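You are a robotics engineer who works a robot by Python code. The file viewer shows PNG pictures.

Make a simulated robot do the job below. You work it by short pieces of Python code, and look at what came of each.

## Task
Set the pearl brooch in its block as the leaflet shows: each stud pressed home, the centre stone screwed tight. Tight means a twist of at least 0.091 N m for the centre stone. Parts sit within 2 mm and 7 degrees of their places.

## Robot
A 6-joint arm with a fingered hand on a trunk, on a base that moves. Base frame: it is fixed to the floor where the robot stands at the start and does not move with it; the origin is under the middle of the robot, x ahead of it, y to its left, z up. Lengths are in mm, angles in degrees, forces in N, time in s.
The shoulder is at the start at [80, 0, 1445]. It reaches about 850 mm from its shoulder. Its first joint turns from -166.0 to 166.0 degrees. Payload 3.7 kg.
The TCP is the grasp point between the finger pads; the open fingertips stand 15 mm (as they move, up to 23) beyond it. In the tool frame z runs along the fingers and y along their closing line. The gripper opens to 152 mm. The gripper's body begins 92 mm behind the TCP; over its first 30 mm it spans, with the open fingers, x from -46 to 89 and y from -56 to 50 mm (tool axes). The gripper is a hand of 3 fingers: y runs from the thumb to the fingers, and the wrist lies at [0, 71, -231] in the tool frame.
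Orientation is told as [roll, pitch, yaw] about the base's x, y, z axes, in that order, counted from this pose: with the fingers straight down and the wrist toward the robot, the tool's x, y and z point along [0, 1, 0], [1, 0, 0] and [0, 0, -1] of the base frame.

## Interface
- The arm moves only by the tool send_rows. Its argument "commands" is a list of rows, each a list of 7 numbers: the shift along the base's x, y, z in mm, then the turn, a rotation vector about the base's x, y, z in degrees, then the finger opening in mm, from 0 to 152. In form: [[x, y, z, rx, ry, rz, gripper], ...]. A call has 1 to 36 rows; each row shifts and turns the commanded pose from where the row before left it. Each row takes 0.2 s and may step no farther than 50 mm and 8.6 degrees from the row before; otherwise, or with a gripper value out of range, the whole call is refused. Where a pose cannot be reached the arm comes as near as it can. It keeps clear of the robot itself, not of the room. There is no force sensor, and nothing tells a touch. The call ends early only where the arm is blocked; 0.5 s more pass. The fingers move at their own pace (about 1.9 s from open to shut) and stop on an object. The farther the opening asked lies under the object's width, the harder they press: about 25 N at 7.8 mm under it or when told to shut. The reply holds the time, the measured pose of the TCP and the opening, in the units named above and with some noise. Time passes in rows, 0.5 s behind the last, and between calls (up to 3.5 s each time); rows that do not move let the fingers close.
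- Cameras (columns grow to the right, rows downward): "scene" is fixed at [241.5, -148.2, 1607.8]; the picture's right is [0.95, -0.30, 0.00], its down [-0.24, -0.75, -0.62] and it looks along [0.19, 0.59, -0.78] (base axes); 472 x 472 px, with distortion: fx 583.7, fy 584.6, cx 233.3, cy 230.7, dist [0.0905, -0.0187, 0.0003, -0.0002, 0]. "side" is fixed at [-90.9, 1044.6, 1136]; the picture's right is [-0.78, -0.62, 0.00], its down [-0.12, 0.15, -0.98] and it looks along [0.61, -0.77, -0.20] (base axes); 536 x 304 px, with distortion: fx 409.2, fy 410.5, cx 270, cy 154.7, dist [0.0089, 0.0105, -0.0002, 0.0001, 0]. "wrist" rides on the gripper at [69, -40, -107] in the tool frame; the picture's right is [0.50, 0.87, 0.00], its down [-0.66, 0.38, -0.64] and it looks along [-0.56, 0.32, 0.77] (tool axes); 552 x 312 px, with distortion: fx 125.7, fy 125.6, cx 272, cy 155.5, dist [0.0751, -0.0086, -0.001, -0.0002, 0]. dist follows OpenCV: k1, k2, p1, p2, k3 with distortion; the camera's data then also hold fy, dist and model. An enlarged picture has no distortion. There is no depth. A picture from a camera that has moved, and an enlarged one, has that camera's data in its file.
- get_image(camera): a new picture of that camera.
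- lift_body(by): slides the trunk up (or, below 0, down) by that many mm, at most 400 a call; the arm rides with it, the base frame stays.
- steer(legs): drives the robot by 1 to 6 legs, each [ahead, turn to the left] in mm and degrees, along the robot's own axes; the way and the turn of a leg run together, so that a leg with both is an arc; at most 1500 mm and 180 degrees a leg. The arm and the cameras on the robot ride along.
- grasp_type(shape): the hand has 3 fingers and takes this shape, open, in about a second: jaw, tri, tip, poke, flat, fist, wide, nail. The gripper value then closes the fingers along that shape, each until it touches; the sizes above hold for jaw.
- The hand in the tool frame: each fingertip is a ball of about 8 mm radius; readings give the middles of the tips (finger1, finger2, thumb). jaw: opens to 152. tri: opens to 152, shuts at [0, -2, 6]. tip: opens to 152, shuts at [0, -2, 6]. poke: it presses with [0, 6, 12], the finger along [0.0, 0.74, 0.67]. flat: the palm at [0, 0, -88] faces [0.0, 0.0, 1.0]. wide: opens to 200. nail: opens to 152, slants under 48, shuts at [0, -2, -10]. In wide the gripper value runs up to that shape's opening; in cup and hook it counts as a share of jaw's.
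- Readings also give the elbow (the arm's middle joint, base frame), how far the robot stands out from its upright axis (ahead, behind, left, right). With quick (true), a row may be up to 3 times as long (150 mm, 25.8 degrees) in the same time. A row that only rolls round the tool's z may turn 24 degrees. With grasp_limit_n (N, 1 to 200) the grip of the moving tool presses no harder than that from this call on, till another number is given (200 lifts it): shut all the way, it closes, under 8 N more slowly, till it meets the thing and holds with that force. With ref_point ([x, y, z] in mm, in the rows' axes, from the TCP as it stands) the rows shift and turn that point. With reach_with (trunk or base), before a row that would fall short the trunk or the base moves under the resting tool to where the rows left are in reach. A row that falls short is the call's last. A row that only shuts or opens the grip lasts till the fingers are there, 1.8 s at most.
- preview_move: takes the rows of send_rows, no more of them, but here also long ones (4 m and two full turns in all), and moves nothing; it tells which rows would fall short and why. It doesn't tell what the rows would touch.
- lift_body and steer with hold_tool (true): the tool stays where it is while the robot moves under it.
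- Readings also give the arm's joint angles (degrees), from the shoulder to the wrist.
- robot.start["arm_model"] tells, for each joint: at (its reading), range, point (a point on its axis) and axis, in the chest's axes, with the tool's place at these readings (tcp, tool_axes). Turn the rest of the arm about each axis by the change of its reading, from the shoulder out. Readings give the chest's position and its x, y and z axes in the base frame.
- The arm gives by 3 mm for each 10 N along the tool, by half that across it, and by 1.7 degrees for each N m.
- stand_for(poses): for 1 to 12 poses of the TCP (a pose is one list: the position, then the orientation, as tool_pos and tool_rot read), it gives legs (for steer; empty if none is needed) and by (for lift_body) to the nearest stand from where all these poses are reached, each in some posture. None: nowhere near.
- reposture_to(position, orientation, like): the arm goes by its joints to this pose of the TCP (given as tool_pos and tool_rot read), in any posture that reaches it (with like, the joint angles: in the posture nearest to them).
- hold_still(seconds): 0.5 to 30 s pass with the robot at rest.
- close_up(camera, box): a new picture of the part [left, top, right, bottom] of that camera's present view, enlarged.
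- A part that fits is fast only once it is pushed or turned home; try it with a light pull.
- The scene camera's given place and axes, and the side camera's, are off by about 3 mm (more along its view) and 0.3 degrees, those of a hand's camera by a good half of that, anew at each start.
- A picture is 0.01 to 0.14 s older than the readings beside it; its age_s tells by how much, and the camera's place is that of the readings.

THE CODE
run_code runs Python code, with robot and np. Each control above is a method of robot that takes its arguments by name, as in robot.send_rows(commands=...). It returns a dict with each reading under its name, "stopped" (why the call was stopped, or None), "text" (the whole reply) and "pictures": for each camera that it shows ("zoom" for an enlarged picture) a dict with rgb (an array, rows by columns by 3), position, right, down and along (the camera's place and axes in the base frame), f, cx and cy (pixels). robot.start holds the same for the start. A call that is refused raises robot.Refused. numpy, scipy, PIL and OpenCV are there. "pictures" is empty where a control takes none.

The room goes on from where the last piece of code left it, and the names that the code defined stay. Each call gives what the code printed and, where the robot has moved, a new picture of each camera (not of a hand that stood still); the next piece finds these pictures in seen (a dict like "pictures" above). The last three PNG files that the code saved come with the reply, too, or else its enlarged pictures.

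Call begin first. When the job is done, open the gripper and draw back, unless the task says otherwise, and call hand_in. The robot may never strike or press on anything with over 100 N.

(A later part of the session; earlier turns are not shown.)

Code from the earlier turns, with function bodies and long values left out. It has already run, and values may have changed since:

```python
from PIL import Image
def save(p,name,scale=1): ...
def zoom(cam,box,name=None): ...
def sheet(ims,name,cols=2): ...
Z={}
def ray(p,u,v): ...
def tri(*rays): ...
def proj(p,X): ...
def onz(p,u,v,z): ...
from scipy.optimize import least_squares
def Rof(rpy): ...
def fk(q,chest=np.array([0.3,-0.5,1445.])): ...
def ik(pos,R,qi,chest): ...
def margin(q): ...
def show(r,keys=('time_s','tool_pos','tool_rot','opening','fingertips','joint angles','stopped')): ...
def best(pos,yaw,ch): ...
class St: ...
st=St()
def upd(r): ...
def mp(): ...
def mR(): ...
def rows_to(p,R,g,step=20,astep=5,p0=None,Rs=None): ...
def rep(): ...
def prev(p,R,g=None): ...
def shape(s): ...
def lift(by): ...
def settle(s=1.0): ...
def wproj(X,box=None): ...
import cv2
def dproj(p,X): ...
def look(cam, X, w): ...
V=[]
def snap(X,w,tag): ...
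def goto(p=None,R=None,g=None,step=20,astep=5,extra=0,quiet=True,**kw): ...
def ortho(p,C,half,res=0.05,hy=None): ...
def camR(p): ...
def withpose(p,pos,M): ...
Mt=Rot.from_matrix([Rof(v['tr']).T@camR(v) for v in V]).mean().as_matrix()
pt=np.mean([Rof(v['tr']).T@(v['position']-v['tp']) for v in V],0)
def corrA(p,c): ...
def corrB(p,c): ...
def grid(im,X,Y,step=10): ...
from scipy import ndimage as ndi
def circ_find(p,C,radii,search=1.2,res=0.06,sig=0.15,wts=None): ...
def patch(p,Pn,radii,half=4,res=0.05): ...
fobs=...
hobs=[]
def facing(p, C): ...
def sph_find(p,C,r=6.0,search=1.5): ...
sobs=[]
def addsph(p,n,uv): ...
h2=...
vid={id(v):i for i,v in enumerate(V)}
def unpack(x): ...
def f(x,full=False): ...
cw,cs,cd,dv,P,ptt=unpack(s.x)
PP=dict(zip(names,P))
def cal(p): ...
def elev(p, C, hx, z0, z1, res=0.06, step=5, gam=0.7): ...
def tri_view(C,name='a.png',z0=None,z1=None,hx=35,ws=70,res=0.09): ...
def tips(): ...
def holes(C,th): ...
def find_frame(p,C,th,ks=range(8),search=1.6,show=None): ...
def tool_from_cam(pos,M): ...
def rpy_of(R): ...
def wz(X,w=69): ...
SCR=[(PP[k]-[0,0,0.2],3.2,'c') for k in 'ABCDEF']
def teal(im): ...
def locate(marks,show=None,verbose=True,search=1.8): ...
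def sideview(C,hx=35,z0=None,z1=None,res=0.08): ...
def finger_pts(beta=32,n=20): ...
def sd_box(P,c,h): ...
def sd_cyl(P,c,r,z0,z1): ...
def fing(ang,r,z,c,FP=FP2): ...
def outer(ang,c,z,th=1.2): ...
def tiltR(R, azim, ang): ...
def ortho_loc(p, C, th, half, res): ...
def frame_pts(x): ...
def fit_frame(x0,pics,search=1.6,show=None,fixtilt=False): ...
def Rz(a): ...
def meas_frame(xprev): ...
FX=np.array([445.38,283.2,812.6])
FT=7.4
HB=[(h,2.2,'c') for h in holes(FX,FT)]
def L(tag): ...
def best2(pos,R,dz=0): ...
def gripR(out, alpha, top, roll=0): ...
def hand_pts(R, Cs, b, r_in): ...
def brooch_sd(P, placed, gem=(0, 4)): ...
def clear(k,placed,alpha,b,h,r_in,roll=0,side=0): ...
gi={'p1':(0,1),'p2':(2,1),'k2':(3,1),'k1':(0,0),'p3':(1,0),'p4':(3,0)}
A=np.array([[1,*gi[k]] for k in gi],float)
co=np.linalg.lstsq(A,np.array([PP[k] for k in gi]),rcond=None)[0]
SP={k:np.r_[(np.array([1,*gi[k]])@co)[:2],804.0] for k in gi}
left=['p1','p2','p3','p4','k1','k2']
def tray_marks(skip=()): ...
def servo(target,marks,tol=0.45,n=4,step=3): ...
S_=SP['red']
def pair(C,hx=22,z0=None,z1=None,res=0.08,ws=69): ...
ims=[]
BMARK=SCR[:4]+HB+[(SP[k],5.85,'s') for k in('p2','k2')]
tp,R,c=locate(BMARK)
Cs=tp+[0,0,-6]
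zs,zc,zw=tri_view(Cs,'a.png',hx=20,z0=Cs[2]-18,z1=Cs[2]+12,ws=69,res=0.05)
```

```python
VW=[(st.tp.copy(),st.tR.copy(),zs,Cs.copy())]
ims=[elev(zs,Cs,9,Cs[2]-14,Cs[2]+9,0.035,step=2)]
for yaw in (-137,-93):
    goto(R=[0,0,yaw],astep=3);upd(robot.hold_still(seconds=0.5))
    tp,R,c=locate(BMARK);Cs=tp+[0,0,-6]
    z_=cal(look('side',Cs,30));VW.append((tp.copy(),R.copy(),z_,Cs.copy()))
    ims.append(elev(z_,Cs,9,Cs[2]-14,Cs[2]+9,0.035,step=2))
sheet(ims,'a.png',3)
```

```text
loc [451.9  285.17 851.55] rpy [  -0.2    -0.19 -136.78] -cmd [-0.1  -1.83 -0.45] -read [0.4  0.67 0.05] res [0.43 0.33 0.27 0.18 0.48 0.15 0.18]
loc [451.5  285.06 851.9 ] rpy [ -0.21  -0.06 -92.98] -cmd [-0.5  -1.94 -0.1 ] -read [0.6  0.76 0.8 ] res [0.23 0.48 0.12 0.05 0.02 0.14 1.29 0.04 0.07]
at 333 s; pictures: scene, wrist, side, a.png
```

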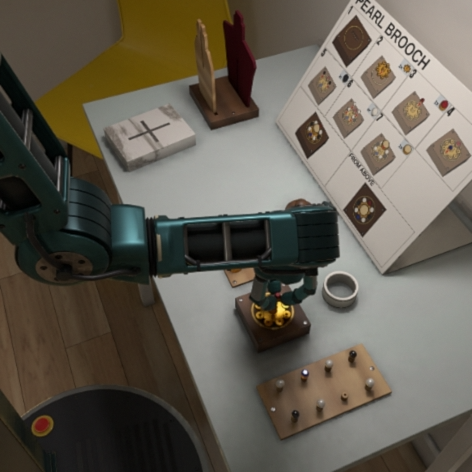

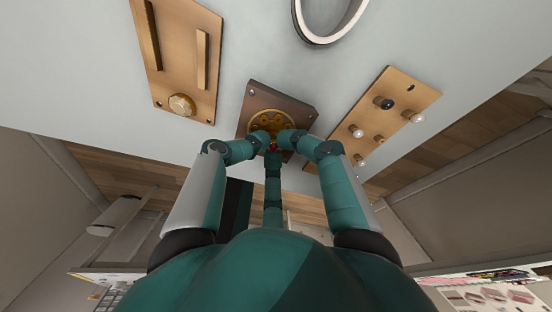

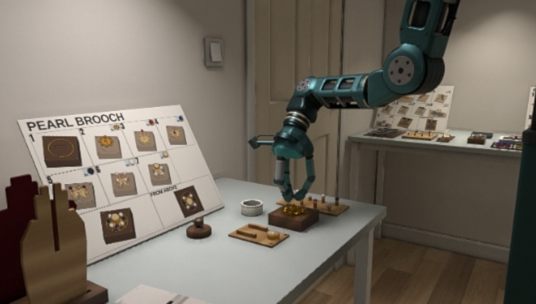

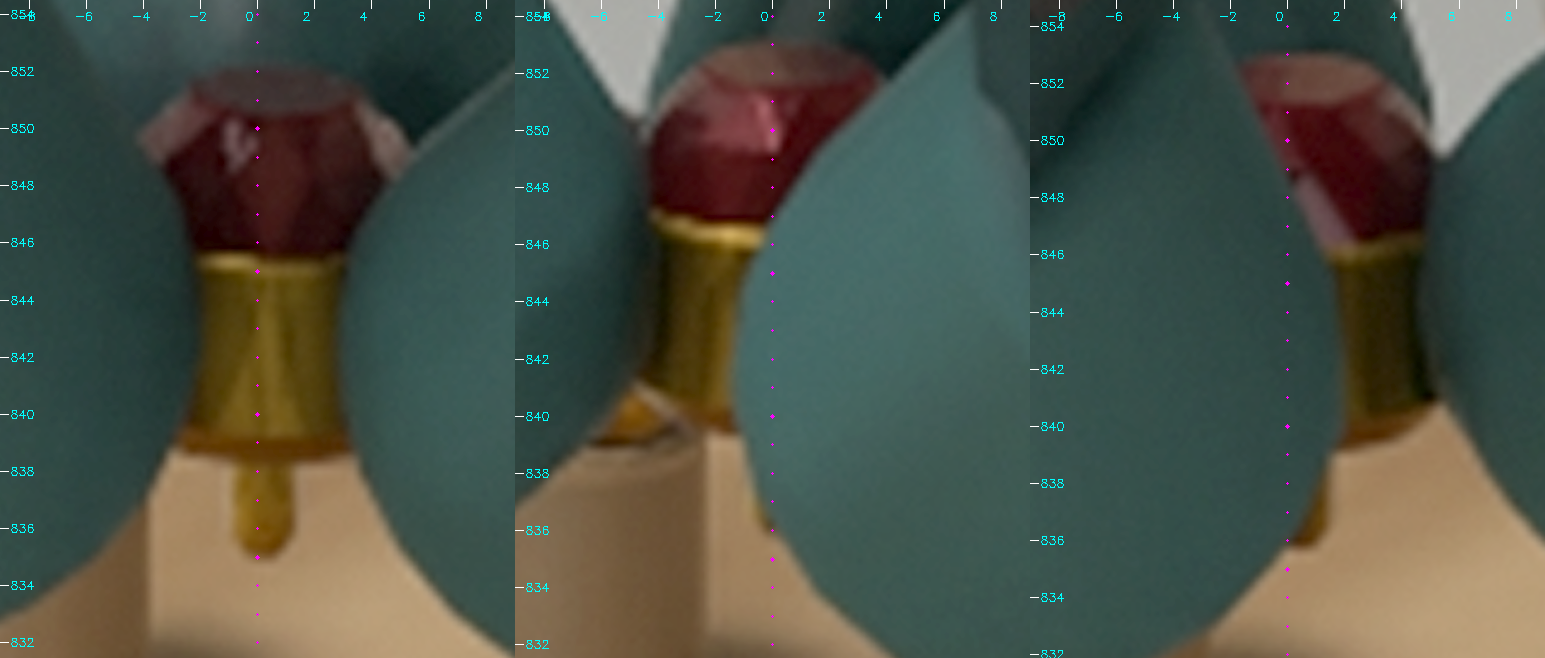

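```python
SN='ABCDEFGI'
new=[];ims=[]
def inimg(p,X,m=12):
    u,v=proj(p,X);return m<u<p['rgb'].shape[1]-m and m<v<p['rgb'].shape[0]-m and (np.array(X)-p['position'])@p['along']>0
def grayish(im):
    h=im.shape[0];c=im[h//3:-h//3,h//3:-h//3].astype(float).reshape(-1,3).mean(0);return (c[0]-c[2])/c.mean()<0.25 and c[1]<c[0]+6
cands=[(v,corrA(corrA(v,dv[i]),cw)) for i,v in enumerate(V)]+[(Z[k],cal(Z[k])) for k in('block','stone','studs1','studs2')]
for v,p in cands:
    for k in SN:
        X=PP[k]
        if not inimg(p,X) or np.linalg.norm(X-p['position'])>260 and v['cam']=='wrist': continue
        if not grayish(patch(p,X,[],4.7,0.2)): continue
        Pn,s_,_=circ_find(p,X,[3.3],0.7,res=0.08)
        if np.linalg.norm(Pn-X)>0.75 or not grayish(patch(p,Pn,[],4.7,0.2)): continue
        new.append((v,k,proj(p,Pn)));ims.append(patch(p,Pn,[3.3],4.7,0.1))
sheet(ims,'a.png',12)
ALL=new+[o for o in fobs if o[0]['cam']=='side']+hobs+[o for o in sobs if not(o[0]['cam']=='side' and o[1]=='k1')]+h2
names=sorted({k for _,k,_ in ALL})
def fB(x,full=False):
    cw,cs,cd,dv,P,ptt=unpack(x);res=[]
    W=[corrA(corrA(v,dv[i]),cw) for i,v in enumerate(V)]
    cache={}
    for p,k,uv in ALL:
        if p['cam']=='wrist': q=W[vid[id(p)]]
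        else:
            if id(p) not in cache: cache[id(p)]=corrA(p,cs if p['cam']=='scene' else cd)
            q=cache[id(p)]
        o,d=ray(q,*uv);res.append(np.cross(P[names.index(k)]-o,d)/0.1)
    pri=[cw[:3]/1.8,cw[3:]/0.2,cs[:3]/3.5,cs[3:]/0.3,cd[:3]/3.5,cd[3:]/0.3,(dv[:,:3]/0.7).ravel(),(dv[:,3:]/0.1).ravel(),ptt/0.3]
    for i,v in enumerate(V):
        q=corrA(v,dv[i]);R=camR(q)@Mt.T
        pri.append((q['position']-R@(pt+ptt)-v['tp'])/0.9)
    g=lambda ks:P[[names.index(k) for k in ks]]
    for ks in('ABCD','EFGI',['H%d'%k for k in range(8)],left): z_=g(ks)[:,2];pri.append((z_-z_.mean())/0.03)
    pri.append([(g('ABCD')[:,2].mean()-807.7)/0.05])
    if full: return np.array(res)*0.1
    return np.r_[np.concatenate(res),np.concatenate(pri)]
sB=least_squares(fB,np.r_[cw,cs,cd,dv.ravel(),np.array([PP[k] for k in names]).ravel(),ptt],loss='soft_l1',f_scale=1.5)
cw2,cs2,cd2,dv2,P2,ptt2=unpack(sB.x);print(cw2,cs2,cd2)
for k,X in zip(names,P2): print(k,X,X-PP[k])
e=np.linalg.norm(fB(sB.x,True),axis=1);print(np.sqrt(np.mean(e**2)),[(ALL[i][0]['cam'],ALL[i][1],round(float(e[i]),2)) for i in np.argsort(-e)[:8]])
```

```text
[-1.13 -0.84 -0.84 -0.04  0.05 -0.04] [ 2.46  3.18  4.43  0.22 -0.02 -0.19] [-2.08 -2.43 -0.05 -0.37  0.13  0.1 ]
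A [403.69 317.67 807.7 ] [-0.14  0.03  0.13]
B [479.35 325.03 807.72] [-0.09  0.01  0.12]
C [486.58 249.31 807.71] [-0.04 -0.41 -0.08]
D [410.85 241.97 807.68] [-0.07 -0.26 -0.16]
E [403.96 424.16 785.62] [ 0.08  0.18 -0.05]
F [409.35 366.47 785.62] [-0.04  0.18 -0.08]
G [396.3  143.29 785.63] [-0.15 -0.09  0.13]
H0 [496.55 403.9  800.61] [-0.01  0.01  0.02]
H1 [488.51 419.06 800.6 ] [ 0.03 -0.01  0.14]
H2 [471.97 424.13 800.62] [ 0.04  0.01 -0.  ]
H3 [456.76 415.92 800.61] [0.05 0.02 0.03]
H4 [451.63 399.71 800.61] [0.04 0.04 0.03]
H5 [459.67 384.26 800.61] [ 0.02  0.06 -0.01]
H6 [476.12 379.39 800.61] [ 0.    0.05 -0.02]
H7 [491.5  387.49 800.6 ] [0.   0.03 0.15]
I [559.48 159.18 785.62] [-0.53  0.04  0.12]
k1 [420.8  121.81 803.74] [ 0.07 -0.05 -0.25]
k2 [535.46 180.68 803.74] [-0.13 -0.27  0.08]
p1 [416.04 169.43 803.76] [ 0.05 -0.14 -0.26]
p2 [495.61 177.05 803.76] [ 0.01 -0.21 -0.2 ]
p3 [460.31 125.43 803.77] [-0.01 -0.14 -0.28]
p4 [539.94 133.06 803.76] [-0.1  -0.17 -0.19]
0.1440812039996968 [('wrist', 'k2', 0.5), ('scene', 'B', 0.38), ('wrist', 'A', 0.33), ('scene', 'A', 0.31), ('wrist', 'H6', 0.28), ('side', 'D', 0.28), ('wrist', 'k1', 0.27), ('wrist', 'H4', 0.27)]
at 333 s; pictures: a.png
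```

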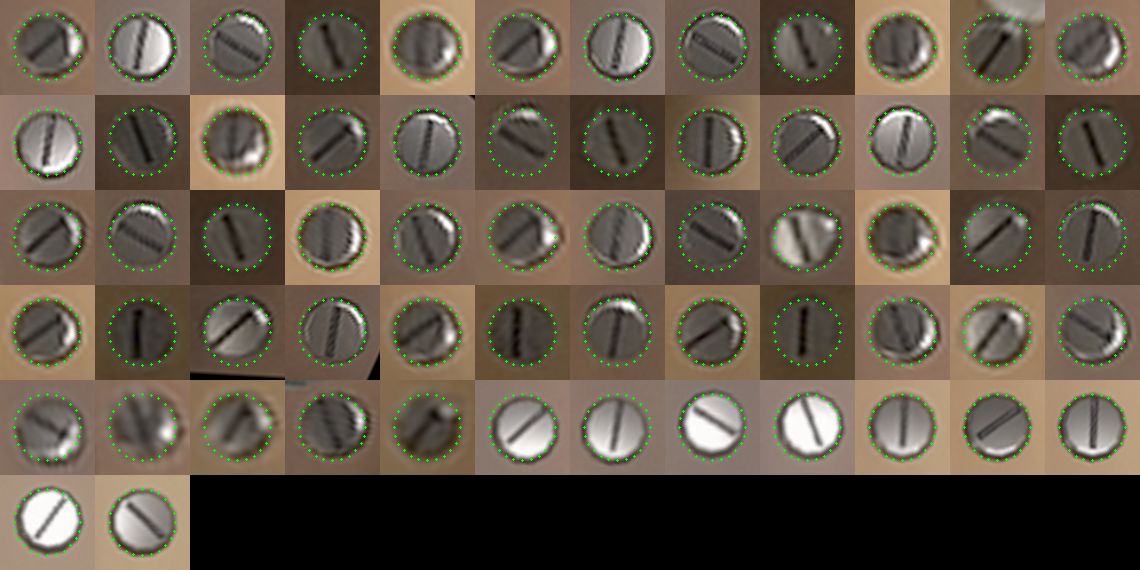

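```python
cw,cs,cd,dv=cw2,cs2,cd2,dv2
for k,X in zip(names,P2): PP[k]=X.copy()
CORR={'wrist':cw.copy(),'scene':cs.copy(),'side':cd.copy()}
BC=np.mean([PP[k] for k in 'ABCD'],0)
ks=['p1','p2','k2','k1','p3','p4'];A=np.array([[1,*gi[k]] for k in ks],float);co=np.linalg.lstsq(A,np.array([PP[k] for k in ks]),rcond=None)[0]
SP={k:np.r_[(np.array([1,*gi[k]])@co)[:2],803.8] for k in gi}
def screw_find(p,C,search=1.8,res=0.08):
    im,X,Y=ortho(p,C,3.3+search+1.2,res);I=ndi.gaussian_filter(im.astype(float),(2,2,0))+3
    ch=(I[...,0]-I[...,2])/I.sum(-1)
    n=int(4.3/res);yy,xx=np.mgrid[-n:n+1,-n:n+1]*res;rr=np.hypot(xx,yy)
    K=np.tanh((rr-3.2)/0.25)*np.exp(-((rr-3.2)/0.7)**2);K-=K.sum()*np.exp(-((rr-3.2)/0.7)**2)/np.exp(-((rr-3.2)/0.7)**2).sum()
    S=cv2.matchTemplate(ch.astype(np.float32),K.astype(np.float32),cv2.TM_CCORR)
    i,j=np.unravel_index(np.argmax(S),S.shape)
    return np.array([X[i+n,j+n],Y[i+n,j+n],C[2]])
def locate(marks,show=None,verbose=True,search=1.8,prior=None):
    base=robot.get_image(camera='wrist')['pictures']['wrist'];pics=[];O=[];ims=[]
    c=np.zeros(6)
    for X,r,kind in marks:
        u,v=dproj(base,X)
        if not(8<u<544 and 6<v<228): continue
        if base['rgb'][int(v),int(u),1]>base['rgb'][int(v),int(u),0]+15.: continue
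        if not any(30<proj(q,X)[0]<522 and 30<proj(q,X)[1]<285 for q in pics): pics.append(wz(X))
    for it in range(2):
        O=[];ims=[]
        for X,r,kind in marks:
            X=np.array(X);ok=[q for q in pics if (X-q['position'])@q['along']>5 and 28<proj(q,X)[0]<524 and 28<proj(q,X)[1]<287]
            if not ok: continue
            p0=ok[0];p=corrA(p0,c);sr=search if it==0 else 0.6
            if kind=='c':
                if teal(patch(p,X,[],r+1.2,0.2))>(0.25 if it==0 else 0.08): continue
                Pn=screw_find(p,X,sr) if r>3 else circ_find(p,X,[r],sr,res=0.08)[0]
                im=patch(p,Pn,[r],r+1.5,(r+1.5)/60)
                if r>3 and not grayish(im): continue
            else:
                Pn,s_,im=sph_find(p,X,r,sr)
                if teal(im)>0.2: continue
            O.append((p0,X,proj(p,Pn)));ims.append(im)
        def f(c):
            res=[]
            for p,X,uv in O:
                o,d=ray(corrA(p,c),*uv);res.append(np.cross(X-o,d)/0.12)
            return np.r_[np.concatenate(res),c[:3]/0.9,c[3:]/0.1]
        s=least_squares(f,c,loss='soft_l1',f_scale=1.5)
        s=least_squares(f,s.x,loss='cauchy',f_scale=2);c=s.x
    e=np.linalg.norm(s.fun[:-6].reshape(-1,3),axis=1)*0.12
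    q=corrA(O[0][0],c);tp,R=tool_from_cam(q['position'],camR(q))
    if show: sheet(ims,show,8)
    if verbose: print('loc',tp,'rpy',rpy_of(R),'-cmd',tp-st.p,'-read',tp-mp(),'res',e.round(2))
    st.c=c;st.tp=tp;st.tR=R;st.pics=pics
    return tp,R,c
SCR=[(PP[k],3.2,'c') for k in 'ABCDEF']
def far_marks(): return SCR+[(PP[k],3.2,'c') for k in 'GI']+[(SP[k],5.85,'s') for k in left]
goto([440,340,845],[0,0,-100],step=10,astep=3);upd(robot.hold_still(seconds=0.5))
tp,R,c=locate(far_marks(),show='a.png')
pics=[corrA(wz(FX,75),c),cal(look('scene',FX,50))]
for pp in (pics,pics[:1],pics[1:]):
    x,e=fit_frame([*FX,0,0,FT],pp,search=0.7,show='b.png' if len(pp)==2 else None,fixtilt=True);print(x,e)
print(find_frame(pics[0],FX,FT,search=0.7),find_frame(pics[1],FX,FT,search=0.7))
```

```text
loc [439.5  337.57 842.56] rpy [ -0.26   0.04 -99.74] -cmd [-0.5  -2.43 -2.44] -read [ 0.5  -0.63 -0.54] res [0.18 0.21 0.19 0.48 0.08 0.19 0.03 0.03 0.06 0.1  0.06]
[445.41 282.93 812.58  -0.     0.     7.44] [0.05 1.34 0.07 0.09 0.06 0.1  0.13 0.12 0.15 0.03 0.07]
[444.5  280.46 810.    -0.    -0.     9.82] [0.11 0.1  0.62]
[445.8  283.79 811.05  -0.     0.     7.34] [0.05 0.07 0.08 0.15 0.08 0.1  0.07 0.05]
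(array([445.43, 282.93, 812.6 ]), np.float64(7.255572909717588), array([0.13, 0.07, 0.47, 0.21, 0.5 , 0.82, 1.43, 0.14])) (array([445.41, 282.93, 812.6 ]), np.float64(7.307934332789425), array([0.08, 0.11, 0.13, 0.04, 0.12, 0.15, 0.04, 0.04]))
at 335 s; pictures: scene, wrist, side, a.png, b.png
```

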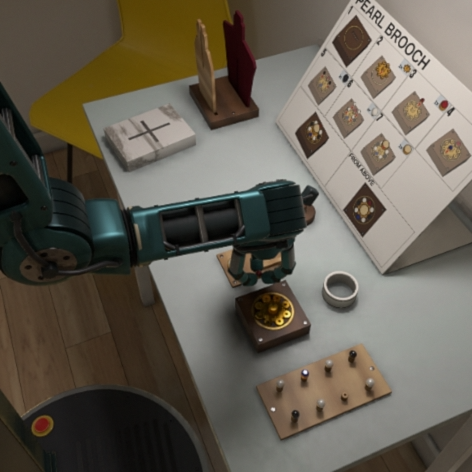

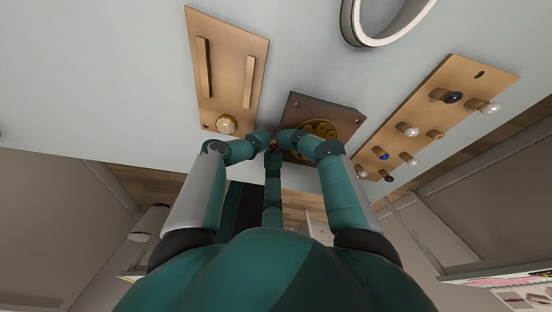

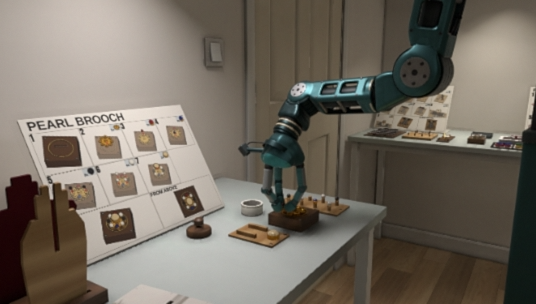

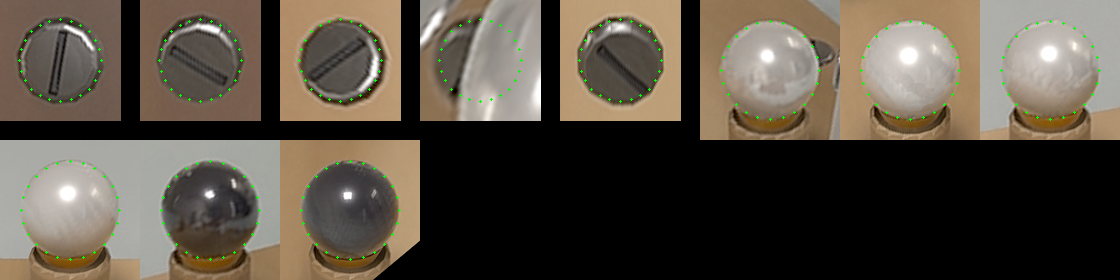

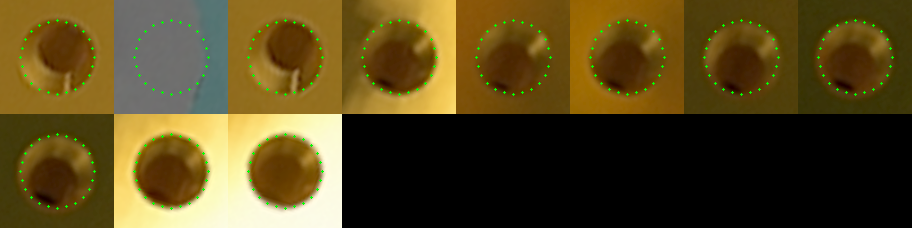

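```python
FX=np.array([445.41,282.93,812.58]);FT=7.35
def HBm(skip=()): return [(h,2.2,'c') for k,h in enumerate(holes(FX,FT)) if k not in skip]
PIN=np.array([0.08,0.17,16.8])
H0=holes(FX,FT)[0]
Rr=Rof([0,0,-58]);prev(H0+[0,0,36],Rr)
goto(st.p+[0,0,6]);goto(H0+[1,2.3,37],Rr,step=10,astep=3);goto(st.p+[0,0,-14],step=4);upd(robot.hold_still(seconds=0.5))
def pin_err(H,marks,show=None):
    tp,R,c=locate(marks,show=show);e=tp+R@PIN-H;print('   pin - hole',e);return e
e=pin_err(H0,far_marks()+HBm([0]),'b.png')
goto(st.p-e+[0,0,3],step=2);upd(robot.hold_still(seconds=0.5))
e=pin_err(H0,far_marks()+HBm([0]),'b.png');print(tips())
zs,zc,zw=tri_view(H0+[0,0,5],'a.png',hx=30,z0=800,z1=840,ws=69,res=0.08)
```

```text
every row is in reach
loc [468.67 285.46 834.78] rpy [ -0.35  -0.09 -58.13] -cmd [-0.1  -2.65 -0.8 ] -read [-0.03 -0.04 -0.32] res [0.22 0.44 0.27 0.05 0.13 0.34 0.13 0.11 0.15 0.05 0.07 0.65]
   pin - hole [ 0.98 -0.53  5.4 ]
loc [467.36 285.71 832.91] rpy [ -0.27  -0.13 -58.16] -cmd [-0.43 -2.94 -0.27] -read [ 0.36  0.51 -0.69] res [0.36 0.17 0.06 0.11 0.22 0.43 0.25 0.06]
   pin - hole [-0.3  -0.28  3.53]
open 9.2 r [12.8 12.9 12.4] z [6.6 5.8 6. ]
at 342 s; pictures: scene, wrist, side, b.png, a.png
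```

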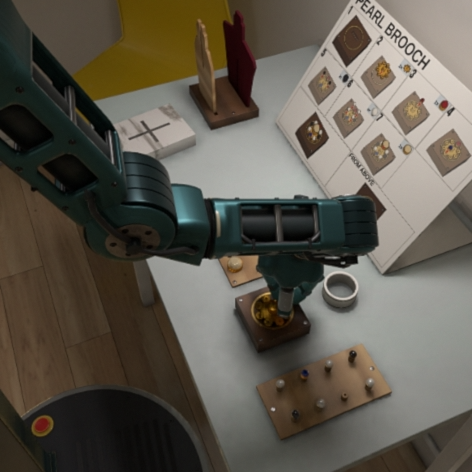

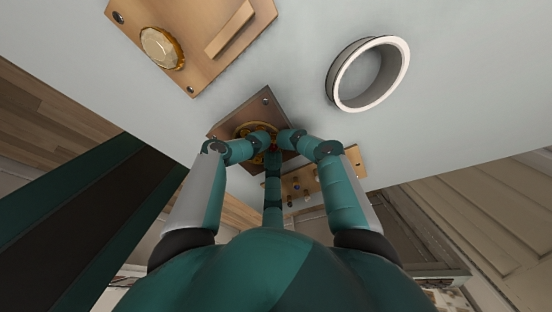

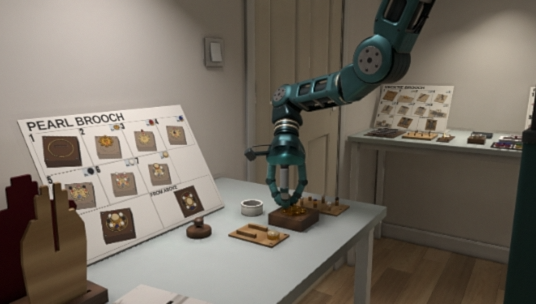

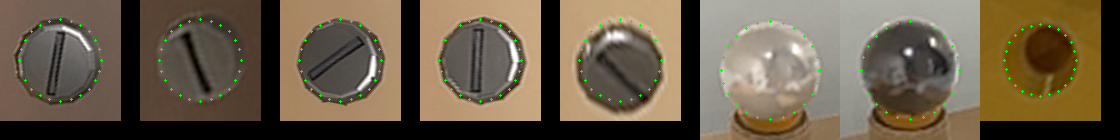

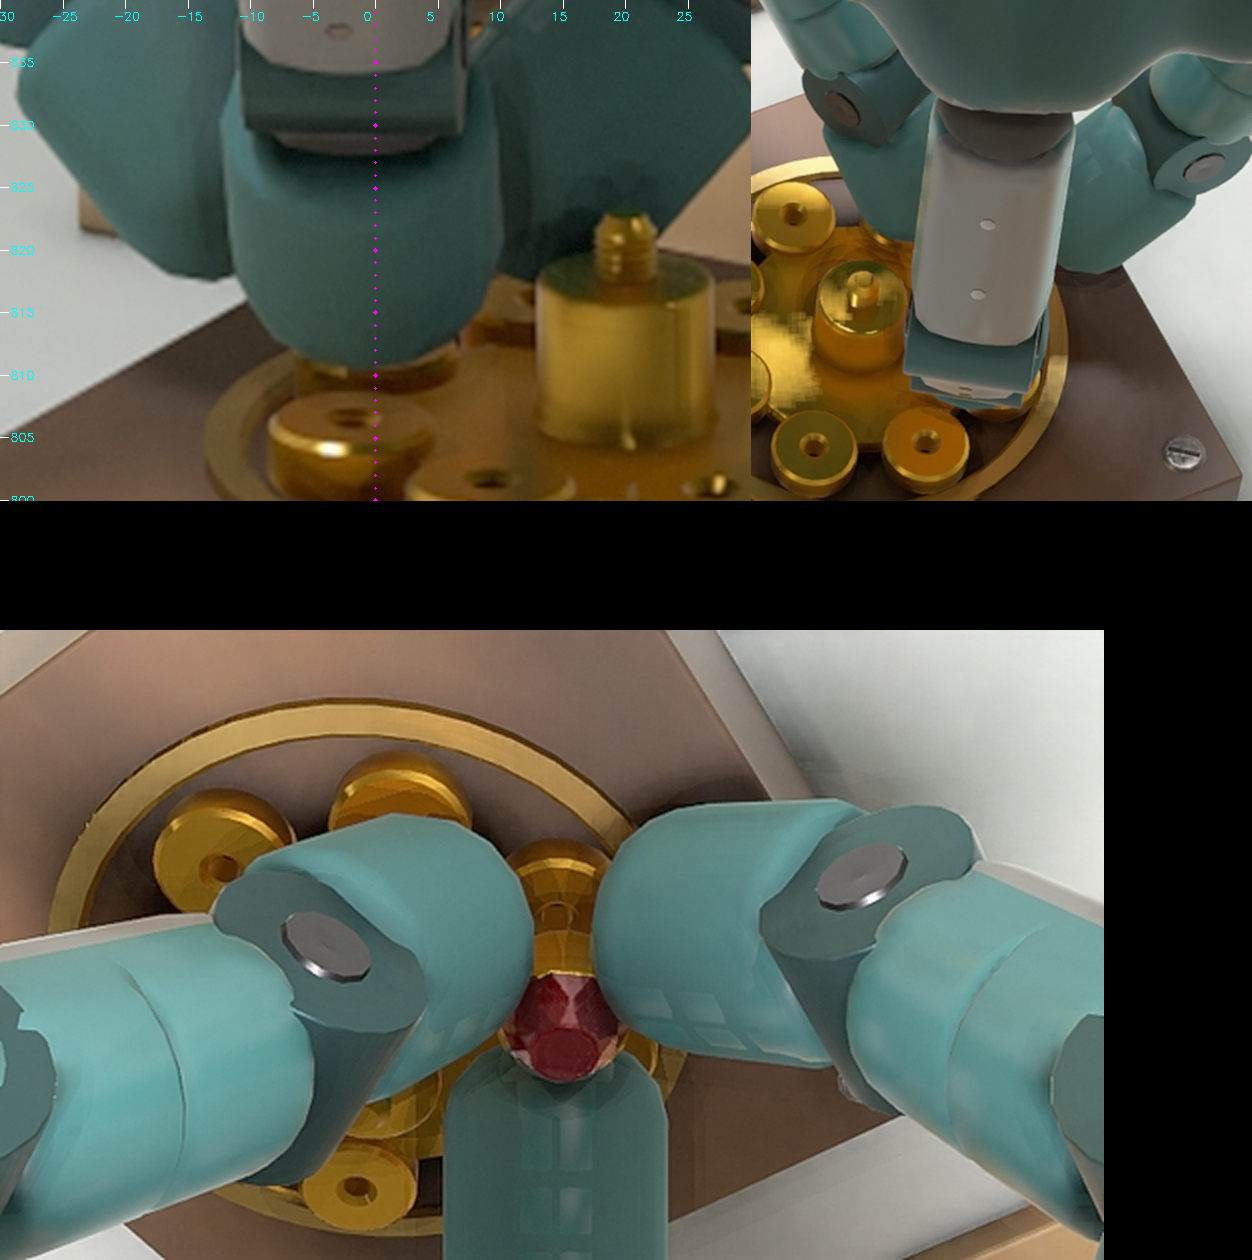

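```python
def circ3(C,r,n=36,R=None):
    t=np.linspace(0,2*np.pi,n,endpoint=False);P=np.stack([r*np.cos(t),r*np.sin(t),0*t],1)
    return (P if R is None else P@R.T)+np.array(C)
def overlay(p,C,sets,w=150,h=150,k=5,gam=0.6):
    u,v=proj(p,C);im=np.asarray(p['rgb']).astype(np.uint8)
    M=np.array([[k,0,-k*u+k*w/2],[0,k,-k*v+k*h/2]]);im=cv2.warpAffine(im,M,(w*k,h*k),flags=cv2.INTER_CUBIC)
    im=(255*(im/255.)**gam).astype(np.uint8)
    for P,col in sets:
        for X in np.atleast_2d(P):
            a,b=M@np.r_[proj(p,X),1];cv2.circle(im,(int(round(a)),int(round(b))),1,col,-1)
    return im
def gem_sets(tip,H):
    return [(circ3(H,2.2,18),(0,255,0)),(circ3(H,5.7),(0,255,0)),(circ3(tip+[0,0,16.4],2.9,18),(0,255,255)),(circ3(tip+[0,0,12.2],5.85),(0,255,255)),(circ3(tip+[0,0,5.7],5.85),(0,255,255)),(tip,(255,0,255))]
p=corrA(wz(H0+[0,0,8]),st.c);tip=st.tp+st.tR@PIN
Image.fromarray(overlay(p,H0+[0,0,8],gem_sets(tip,H0)+[(circ3(h,2.2,18),(0,255,0)) for h in holes(FX,FT)],w=280,h=190,k=5)).save('a.png')
```

```text
at 342 s; pictures: a.png
```

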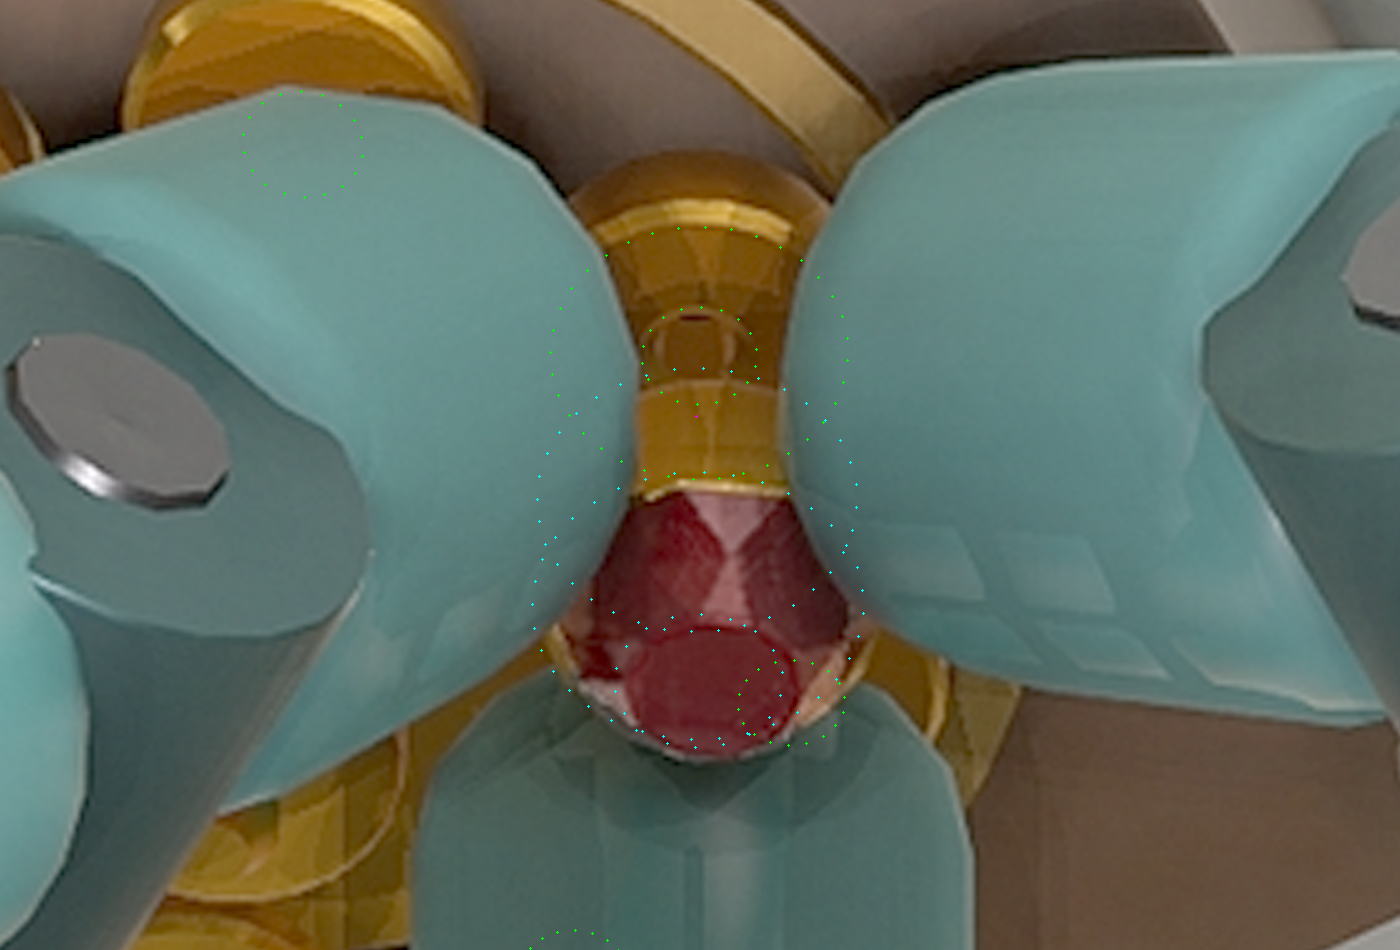

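```python
PIN=np.array([0.2,0.68,16.5])
def approach(H,zt,marks,tol=0.3,n=5,ztol=0.45):
    for it in range(n):
        e=pin_err(H,marks);d=np.array([0,0,zt])-e
        if np.linalg.norm(d[:2])<tol and abs(d[2])<ztol: return True
        if it<n-1: goto(st.p+d*(1 if it==0 else 0.8),step=2);upd(robot.hold_still(seconds=0.5))
    return False
mk=far_marks()+HBm([0])
print(approach(H0,1.2,mk))
p=corrA(wz(H0+[0,0,8]),st.c);tip=st.tp+st.tR@PIN
Image.fromarray(overlay(p,H0+[0,0,8],gem_sets(tip,H0)+[(circ3(h,2.2,18),(0,255,0)) for h in holes(FX,FT)],w=200,h=170,k=5)).save('a.png')
```

```text
loc [467.36 285.71 832.9 ] rpy [ -0.27  -0.13 -58.16] -cmd [-0.43 -2.93 -0.28] -read [ 0.36  0.51 -0.7 ] res [0.35 0.15 0.06 0.11 0.24 0.43 0.25 0.06]
   pin - hole [ 0.07 -0.65  3.82]
loc [467.52 285.68 830.91] rpy [ -0.27  -0.12 -58.17] -cmd [-0.2  -3.61  0.35] -read [-0.78  0.28 -0.39] res [0.35 0.18 0.07 0.1  0.13 0.29 0.13 0.06]
   pin - hole [ 0.23 -0.67  1.83]
loc [466.82 286.87 829.79] rpy [ -0.24  -0.09 -58.18] -cmd [-0.72 -2.96 -0.26] -read [0.02 0.57 0.69] res [0.34 0.14 0.05 0.15 0.24 0.35 0.1  0.06]
   pin - hole [-0.47  0.52  0.71]
loc [467.76 286.62 830.78] rpy [ -0.25  -0.16 -58.18] -cmd [-0.16 -2.79  0.34] -read [-0.44  1.52  0.48] res [0.33 0.09 0.09 0.12 0.09 0.03 0.15 0.1 ]
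   pin - hole [0.48 0.26 1.71]
loc [466.99 286.98 830.73] rpy [ -0.25  -0.13 -58.14] -cmd [-0.55 -2.23  0.69] -read [ 0.29 -0.02 -0.87] res [0.33 0.19 0.08 0.1  0.35 0.05 0.06 0.06]
   pin - hole [-0.3   0.62  1.65]
False
at 346 s; pictures: scene, wrist, side, a.png
```

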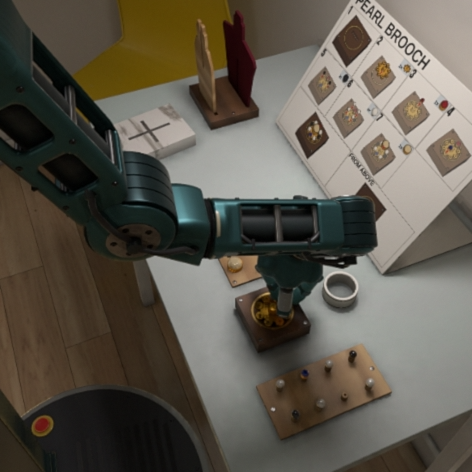

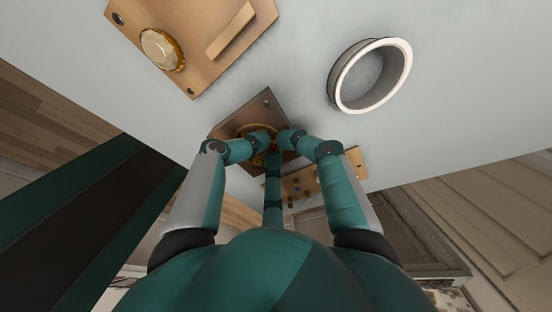

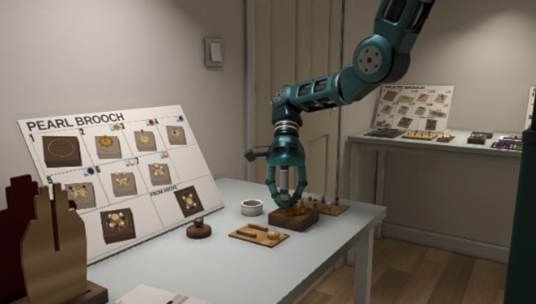

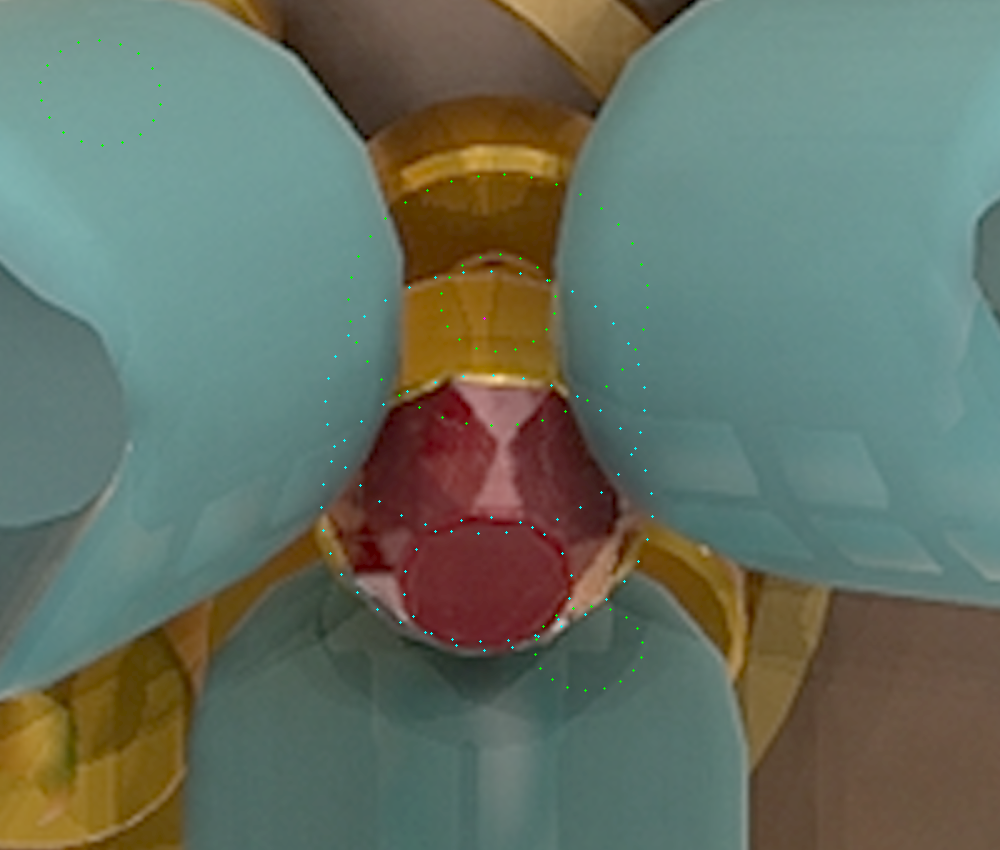

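```python
offs=[np.array(o) for o in ([-0.43,-2.93,-0.28],[-0.2,-3.61,0.35],[-0.72,-2.96,-0.26],[-0.16,-2.79,0.34],[-0.55,-2.23,0.69])]
def land(H,zt,marks,offs,tol=0.35,n=6,hop=1.5,zmax=None):
    for it in range(n):
        want=H+[0,0,zt]-st.tR@PIN-np.mean(offs,0)
        goto(want+[0,0,hop],step=2);goto(want,step=0.8);upd(robot.hold_still(seconds=0.5))
        e=pin_err(H,marks);o=st.tp-st.p;o[2]=np.mean(offs,0)[2];offs.append(o)
        if np.linalg.norm(e[:2])<tol and e[2]<(zt+0.6 if zmax is None else zmax): return True
    return False
print(land(H0,-0.2,mk,offs,zmax=0.7));print(tips())
p=corrA(wz(H0+[0,0,8]),st.c);tip=st.tp+st.tR@PIN
Image.fromarray(overlay(p,H0+[0,0,8],gem_sets(tip,H0)+[(circ3(h,2.2,18),(0,255,0)) for h in holes(FX,FT)],w=260,h=170,k=5)).save('a.png')
Image.fromarray(sideview(H0,30,800,830,0.07)).save('b.png')
```

```text
loc [467.19 286.82 829.79] rpy [ -0.23  -0.11 -58.17] -cmd [-0.51 -2.44  1.08] -read [-0.31 -1.28  0.09] res [0.34 0.18 0.07 0.12 0.18 0.34 0.11 0.07]
   pin - hole [-0.1   0.47  0.72]
loc [467.21 286.81 829.55] rpy [ -0.26  -0.13 -58.19] -cmd [-0.51 -2.36  0.83] -read [ 0.41 -0.19  0.45] res [0.26 0.1  0.05 0.11 0.15 0.05 0.13 0.09]
   pin - hole [-0.08  0.46  0.47]
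loc [468.63 285.35 828.7 ] rpy [ -0.23  -0.1  -58.19] -cmd [ 0.9  -3.77 -0.01] -read [ 0.13 -1.05 -0.2 ] res [0.32 0.12 0.09 0.07 0.14 0.32 0.07 0.06]
   pin - hole [ 1.34 -0.99 -0.38]
loc [468.32 285.02 828.42] rpy [ -0.24  -0.13 -58.17] -cmd [ 0.76 -4.22 -0.3 ] -read [ 0.52 -0.68 -0.18] res [0.36 0.15 0.07 0.08 0.17 0.22 0.11 0.07]
   pin - hole [ 1.04 -1.34 -0.66]
loc [467.52 286.3  828.6 ] rpy [ -0.29  -0.1  -58.15] -cmd [ 0.08 -3.09 -0.11] -read [ 0.12 -0.3   0.3 ] res [0.39 0.16 0.05 0.12 0.41 0.12 0.06 0.06]
   pin - hole [ 0.22 -0.05 -0.48]
True
open 9.5 r [12.8 12.2 12.2] z [6.6 6.4 6.1]
at 357 s; pictures: scene, wrist, side, a.png, b.png
```

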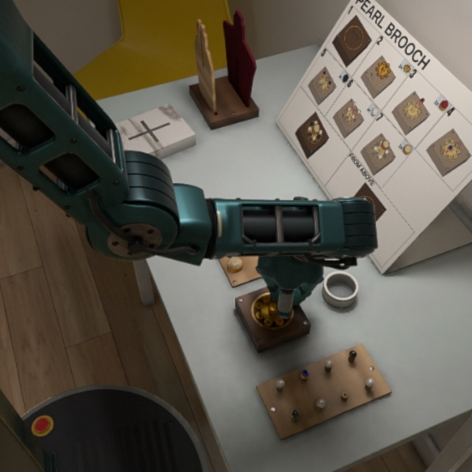

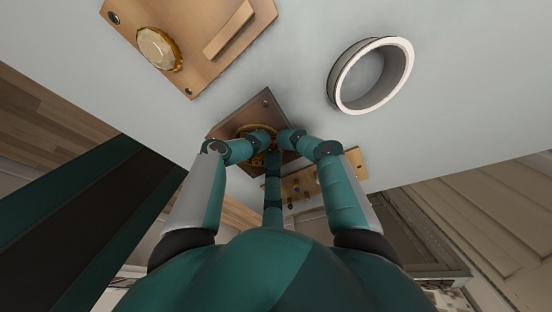

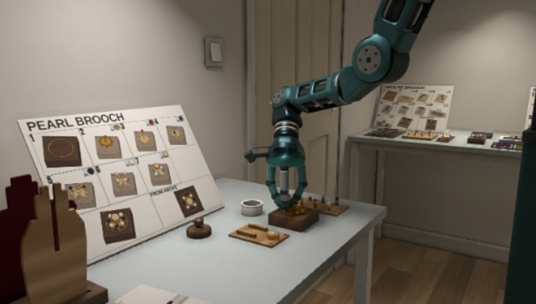

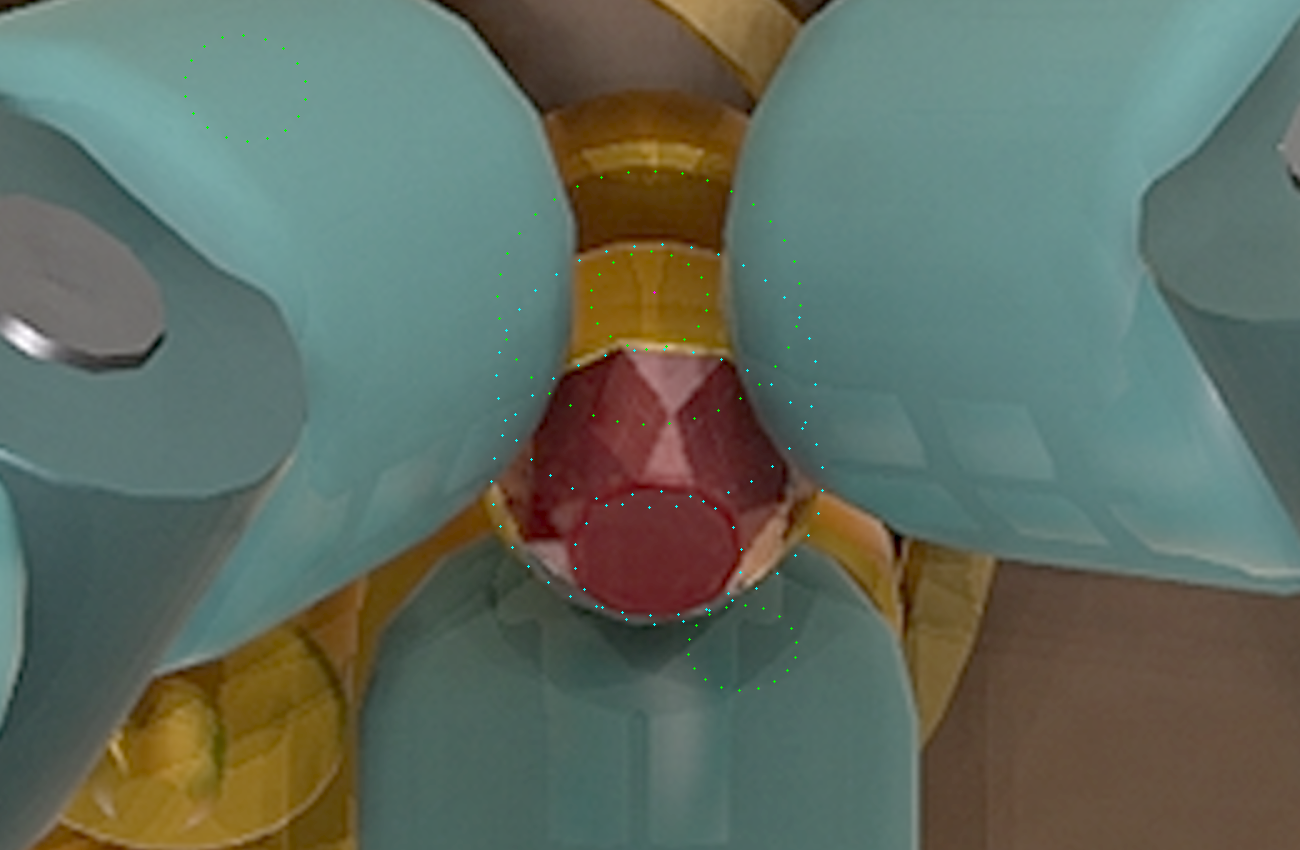

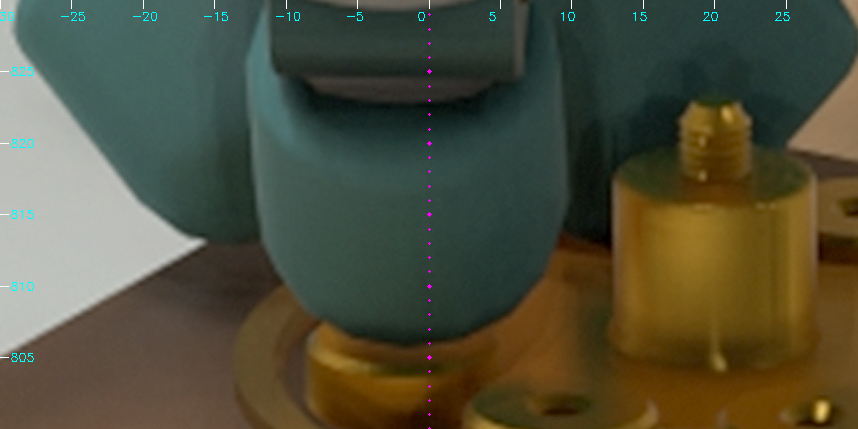

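```python
def ov(H,name=None,w=200,h=170,k=4,sets=None):
    p=corrA(wz(H+[0,0,8]),st.c);tip=st.tp+st.tR@PIN
    im=overlay(p,H+[0,0,8],gem_sets(tip,H) if sets is None else sets,w=w,h=h,k=k)
    if name: Image.fromarray(im).save(name)
    return im
goto(st.p+[0,0,-1.5],step=0.5);upd(robot.hold_still(seconds=0.5))
e=pin_err(H0,mk);print(tips())
ov(H0,'a.png')
Image.fromarray(sideview(H0,30,800,830,0.07)).save('b.png')
```

```text
loc [467.46 286.38 828.3 ] rpy [ -0.21  -0.03 -58.15] -cmd [ 0.02 -3.01  1.09] -read [ 0.06 -0.32  0.3 ] res [0.37 0.16 0.04 0.09 0.14 0.09 0.18 0.05]
   pin - hole [ 0.17  0.05 -0.78]
open 9.0 r [12.8 11.5 12.2] z [6.6 5.7 6.1]
at 359 s; pictures: scene, wrist, side, a.png, b.png
```

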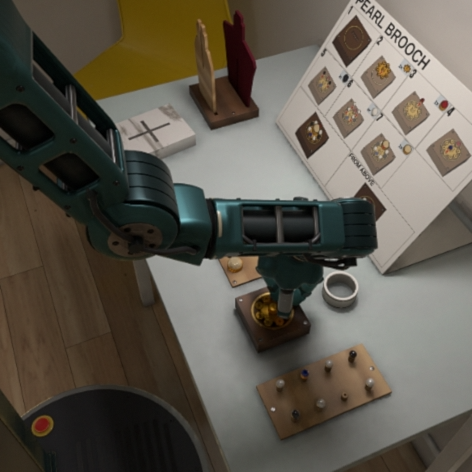

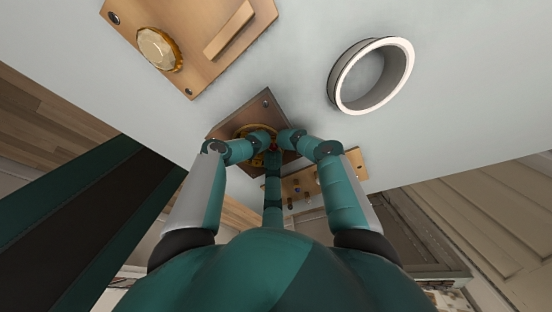

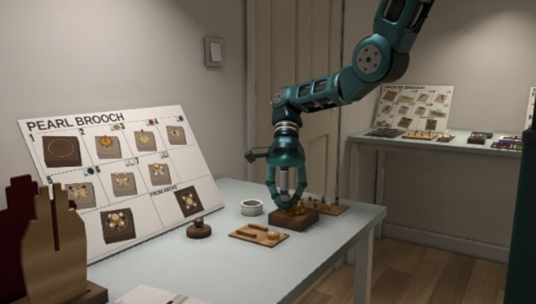

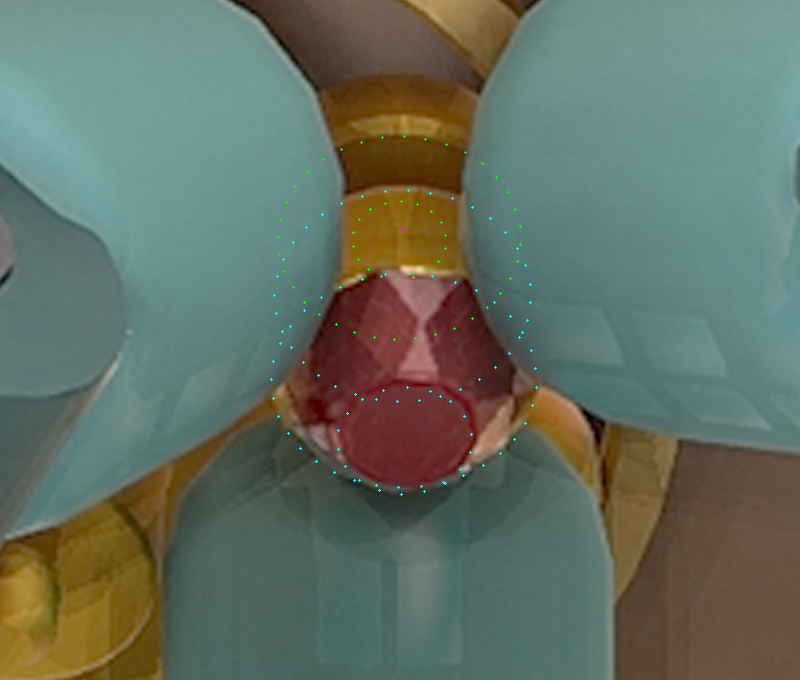

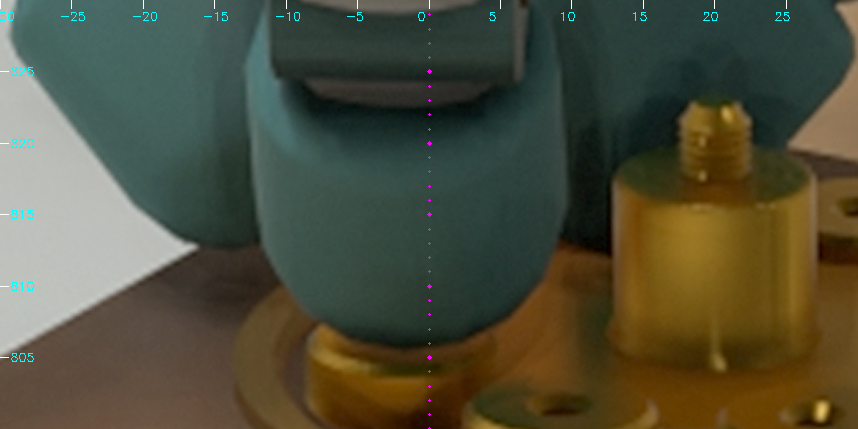

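```python
goto(st.p+[0,0,0.7]);upd(robot.hold_still(seconds=0.5))
e=pin_err(H0,mk)
if np.linalg.norm(e[:2])<0.45 and e[2]<-0.3:
    goto(g=14.5,extra=3);upd(robot.hold_still(seconds=0.5));print(tips())
    e=pin_err(H0,mk)
ov(H0,'a.png',sets=gem_sets(H0-[0,0,4.4],H0))
```

```text
loc [467.5  286.51 828.29] rpy [ -0.25  -0.06 -58.13] -cmd [ 0.05 -2.88  0.37] -read [ 0.1  -0.29  0.29] res [0.38 0.11 0.05 0.13 0.38 0.05 0.07 0.09]
   pin - hole [ 0.2   0.18 -0.79]
open 15.3 r [15.9 14.6 14.7] z [6.6 5.6 6.2]
loc [468.28 286.71 828.32] rpy [ -0.25  -0.12 -58.16] -cmd [ 0.83 -2.68  0.41] -read [ 0.18 -0.69  0.02] res [0.35 0.05 0.14 0.09 0.09 0.84 0.25 0.08 0.17 0.09]
   pin - hole [ 0.99  0.35 -0.75]
at 362 s; pictures: scene, wrist, side, a.png
```

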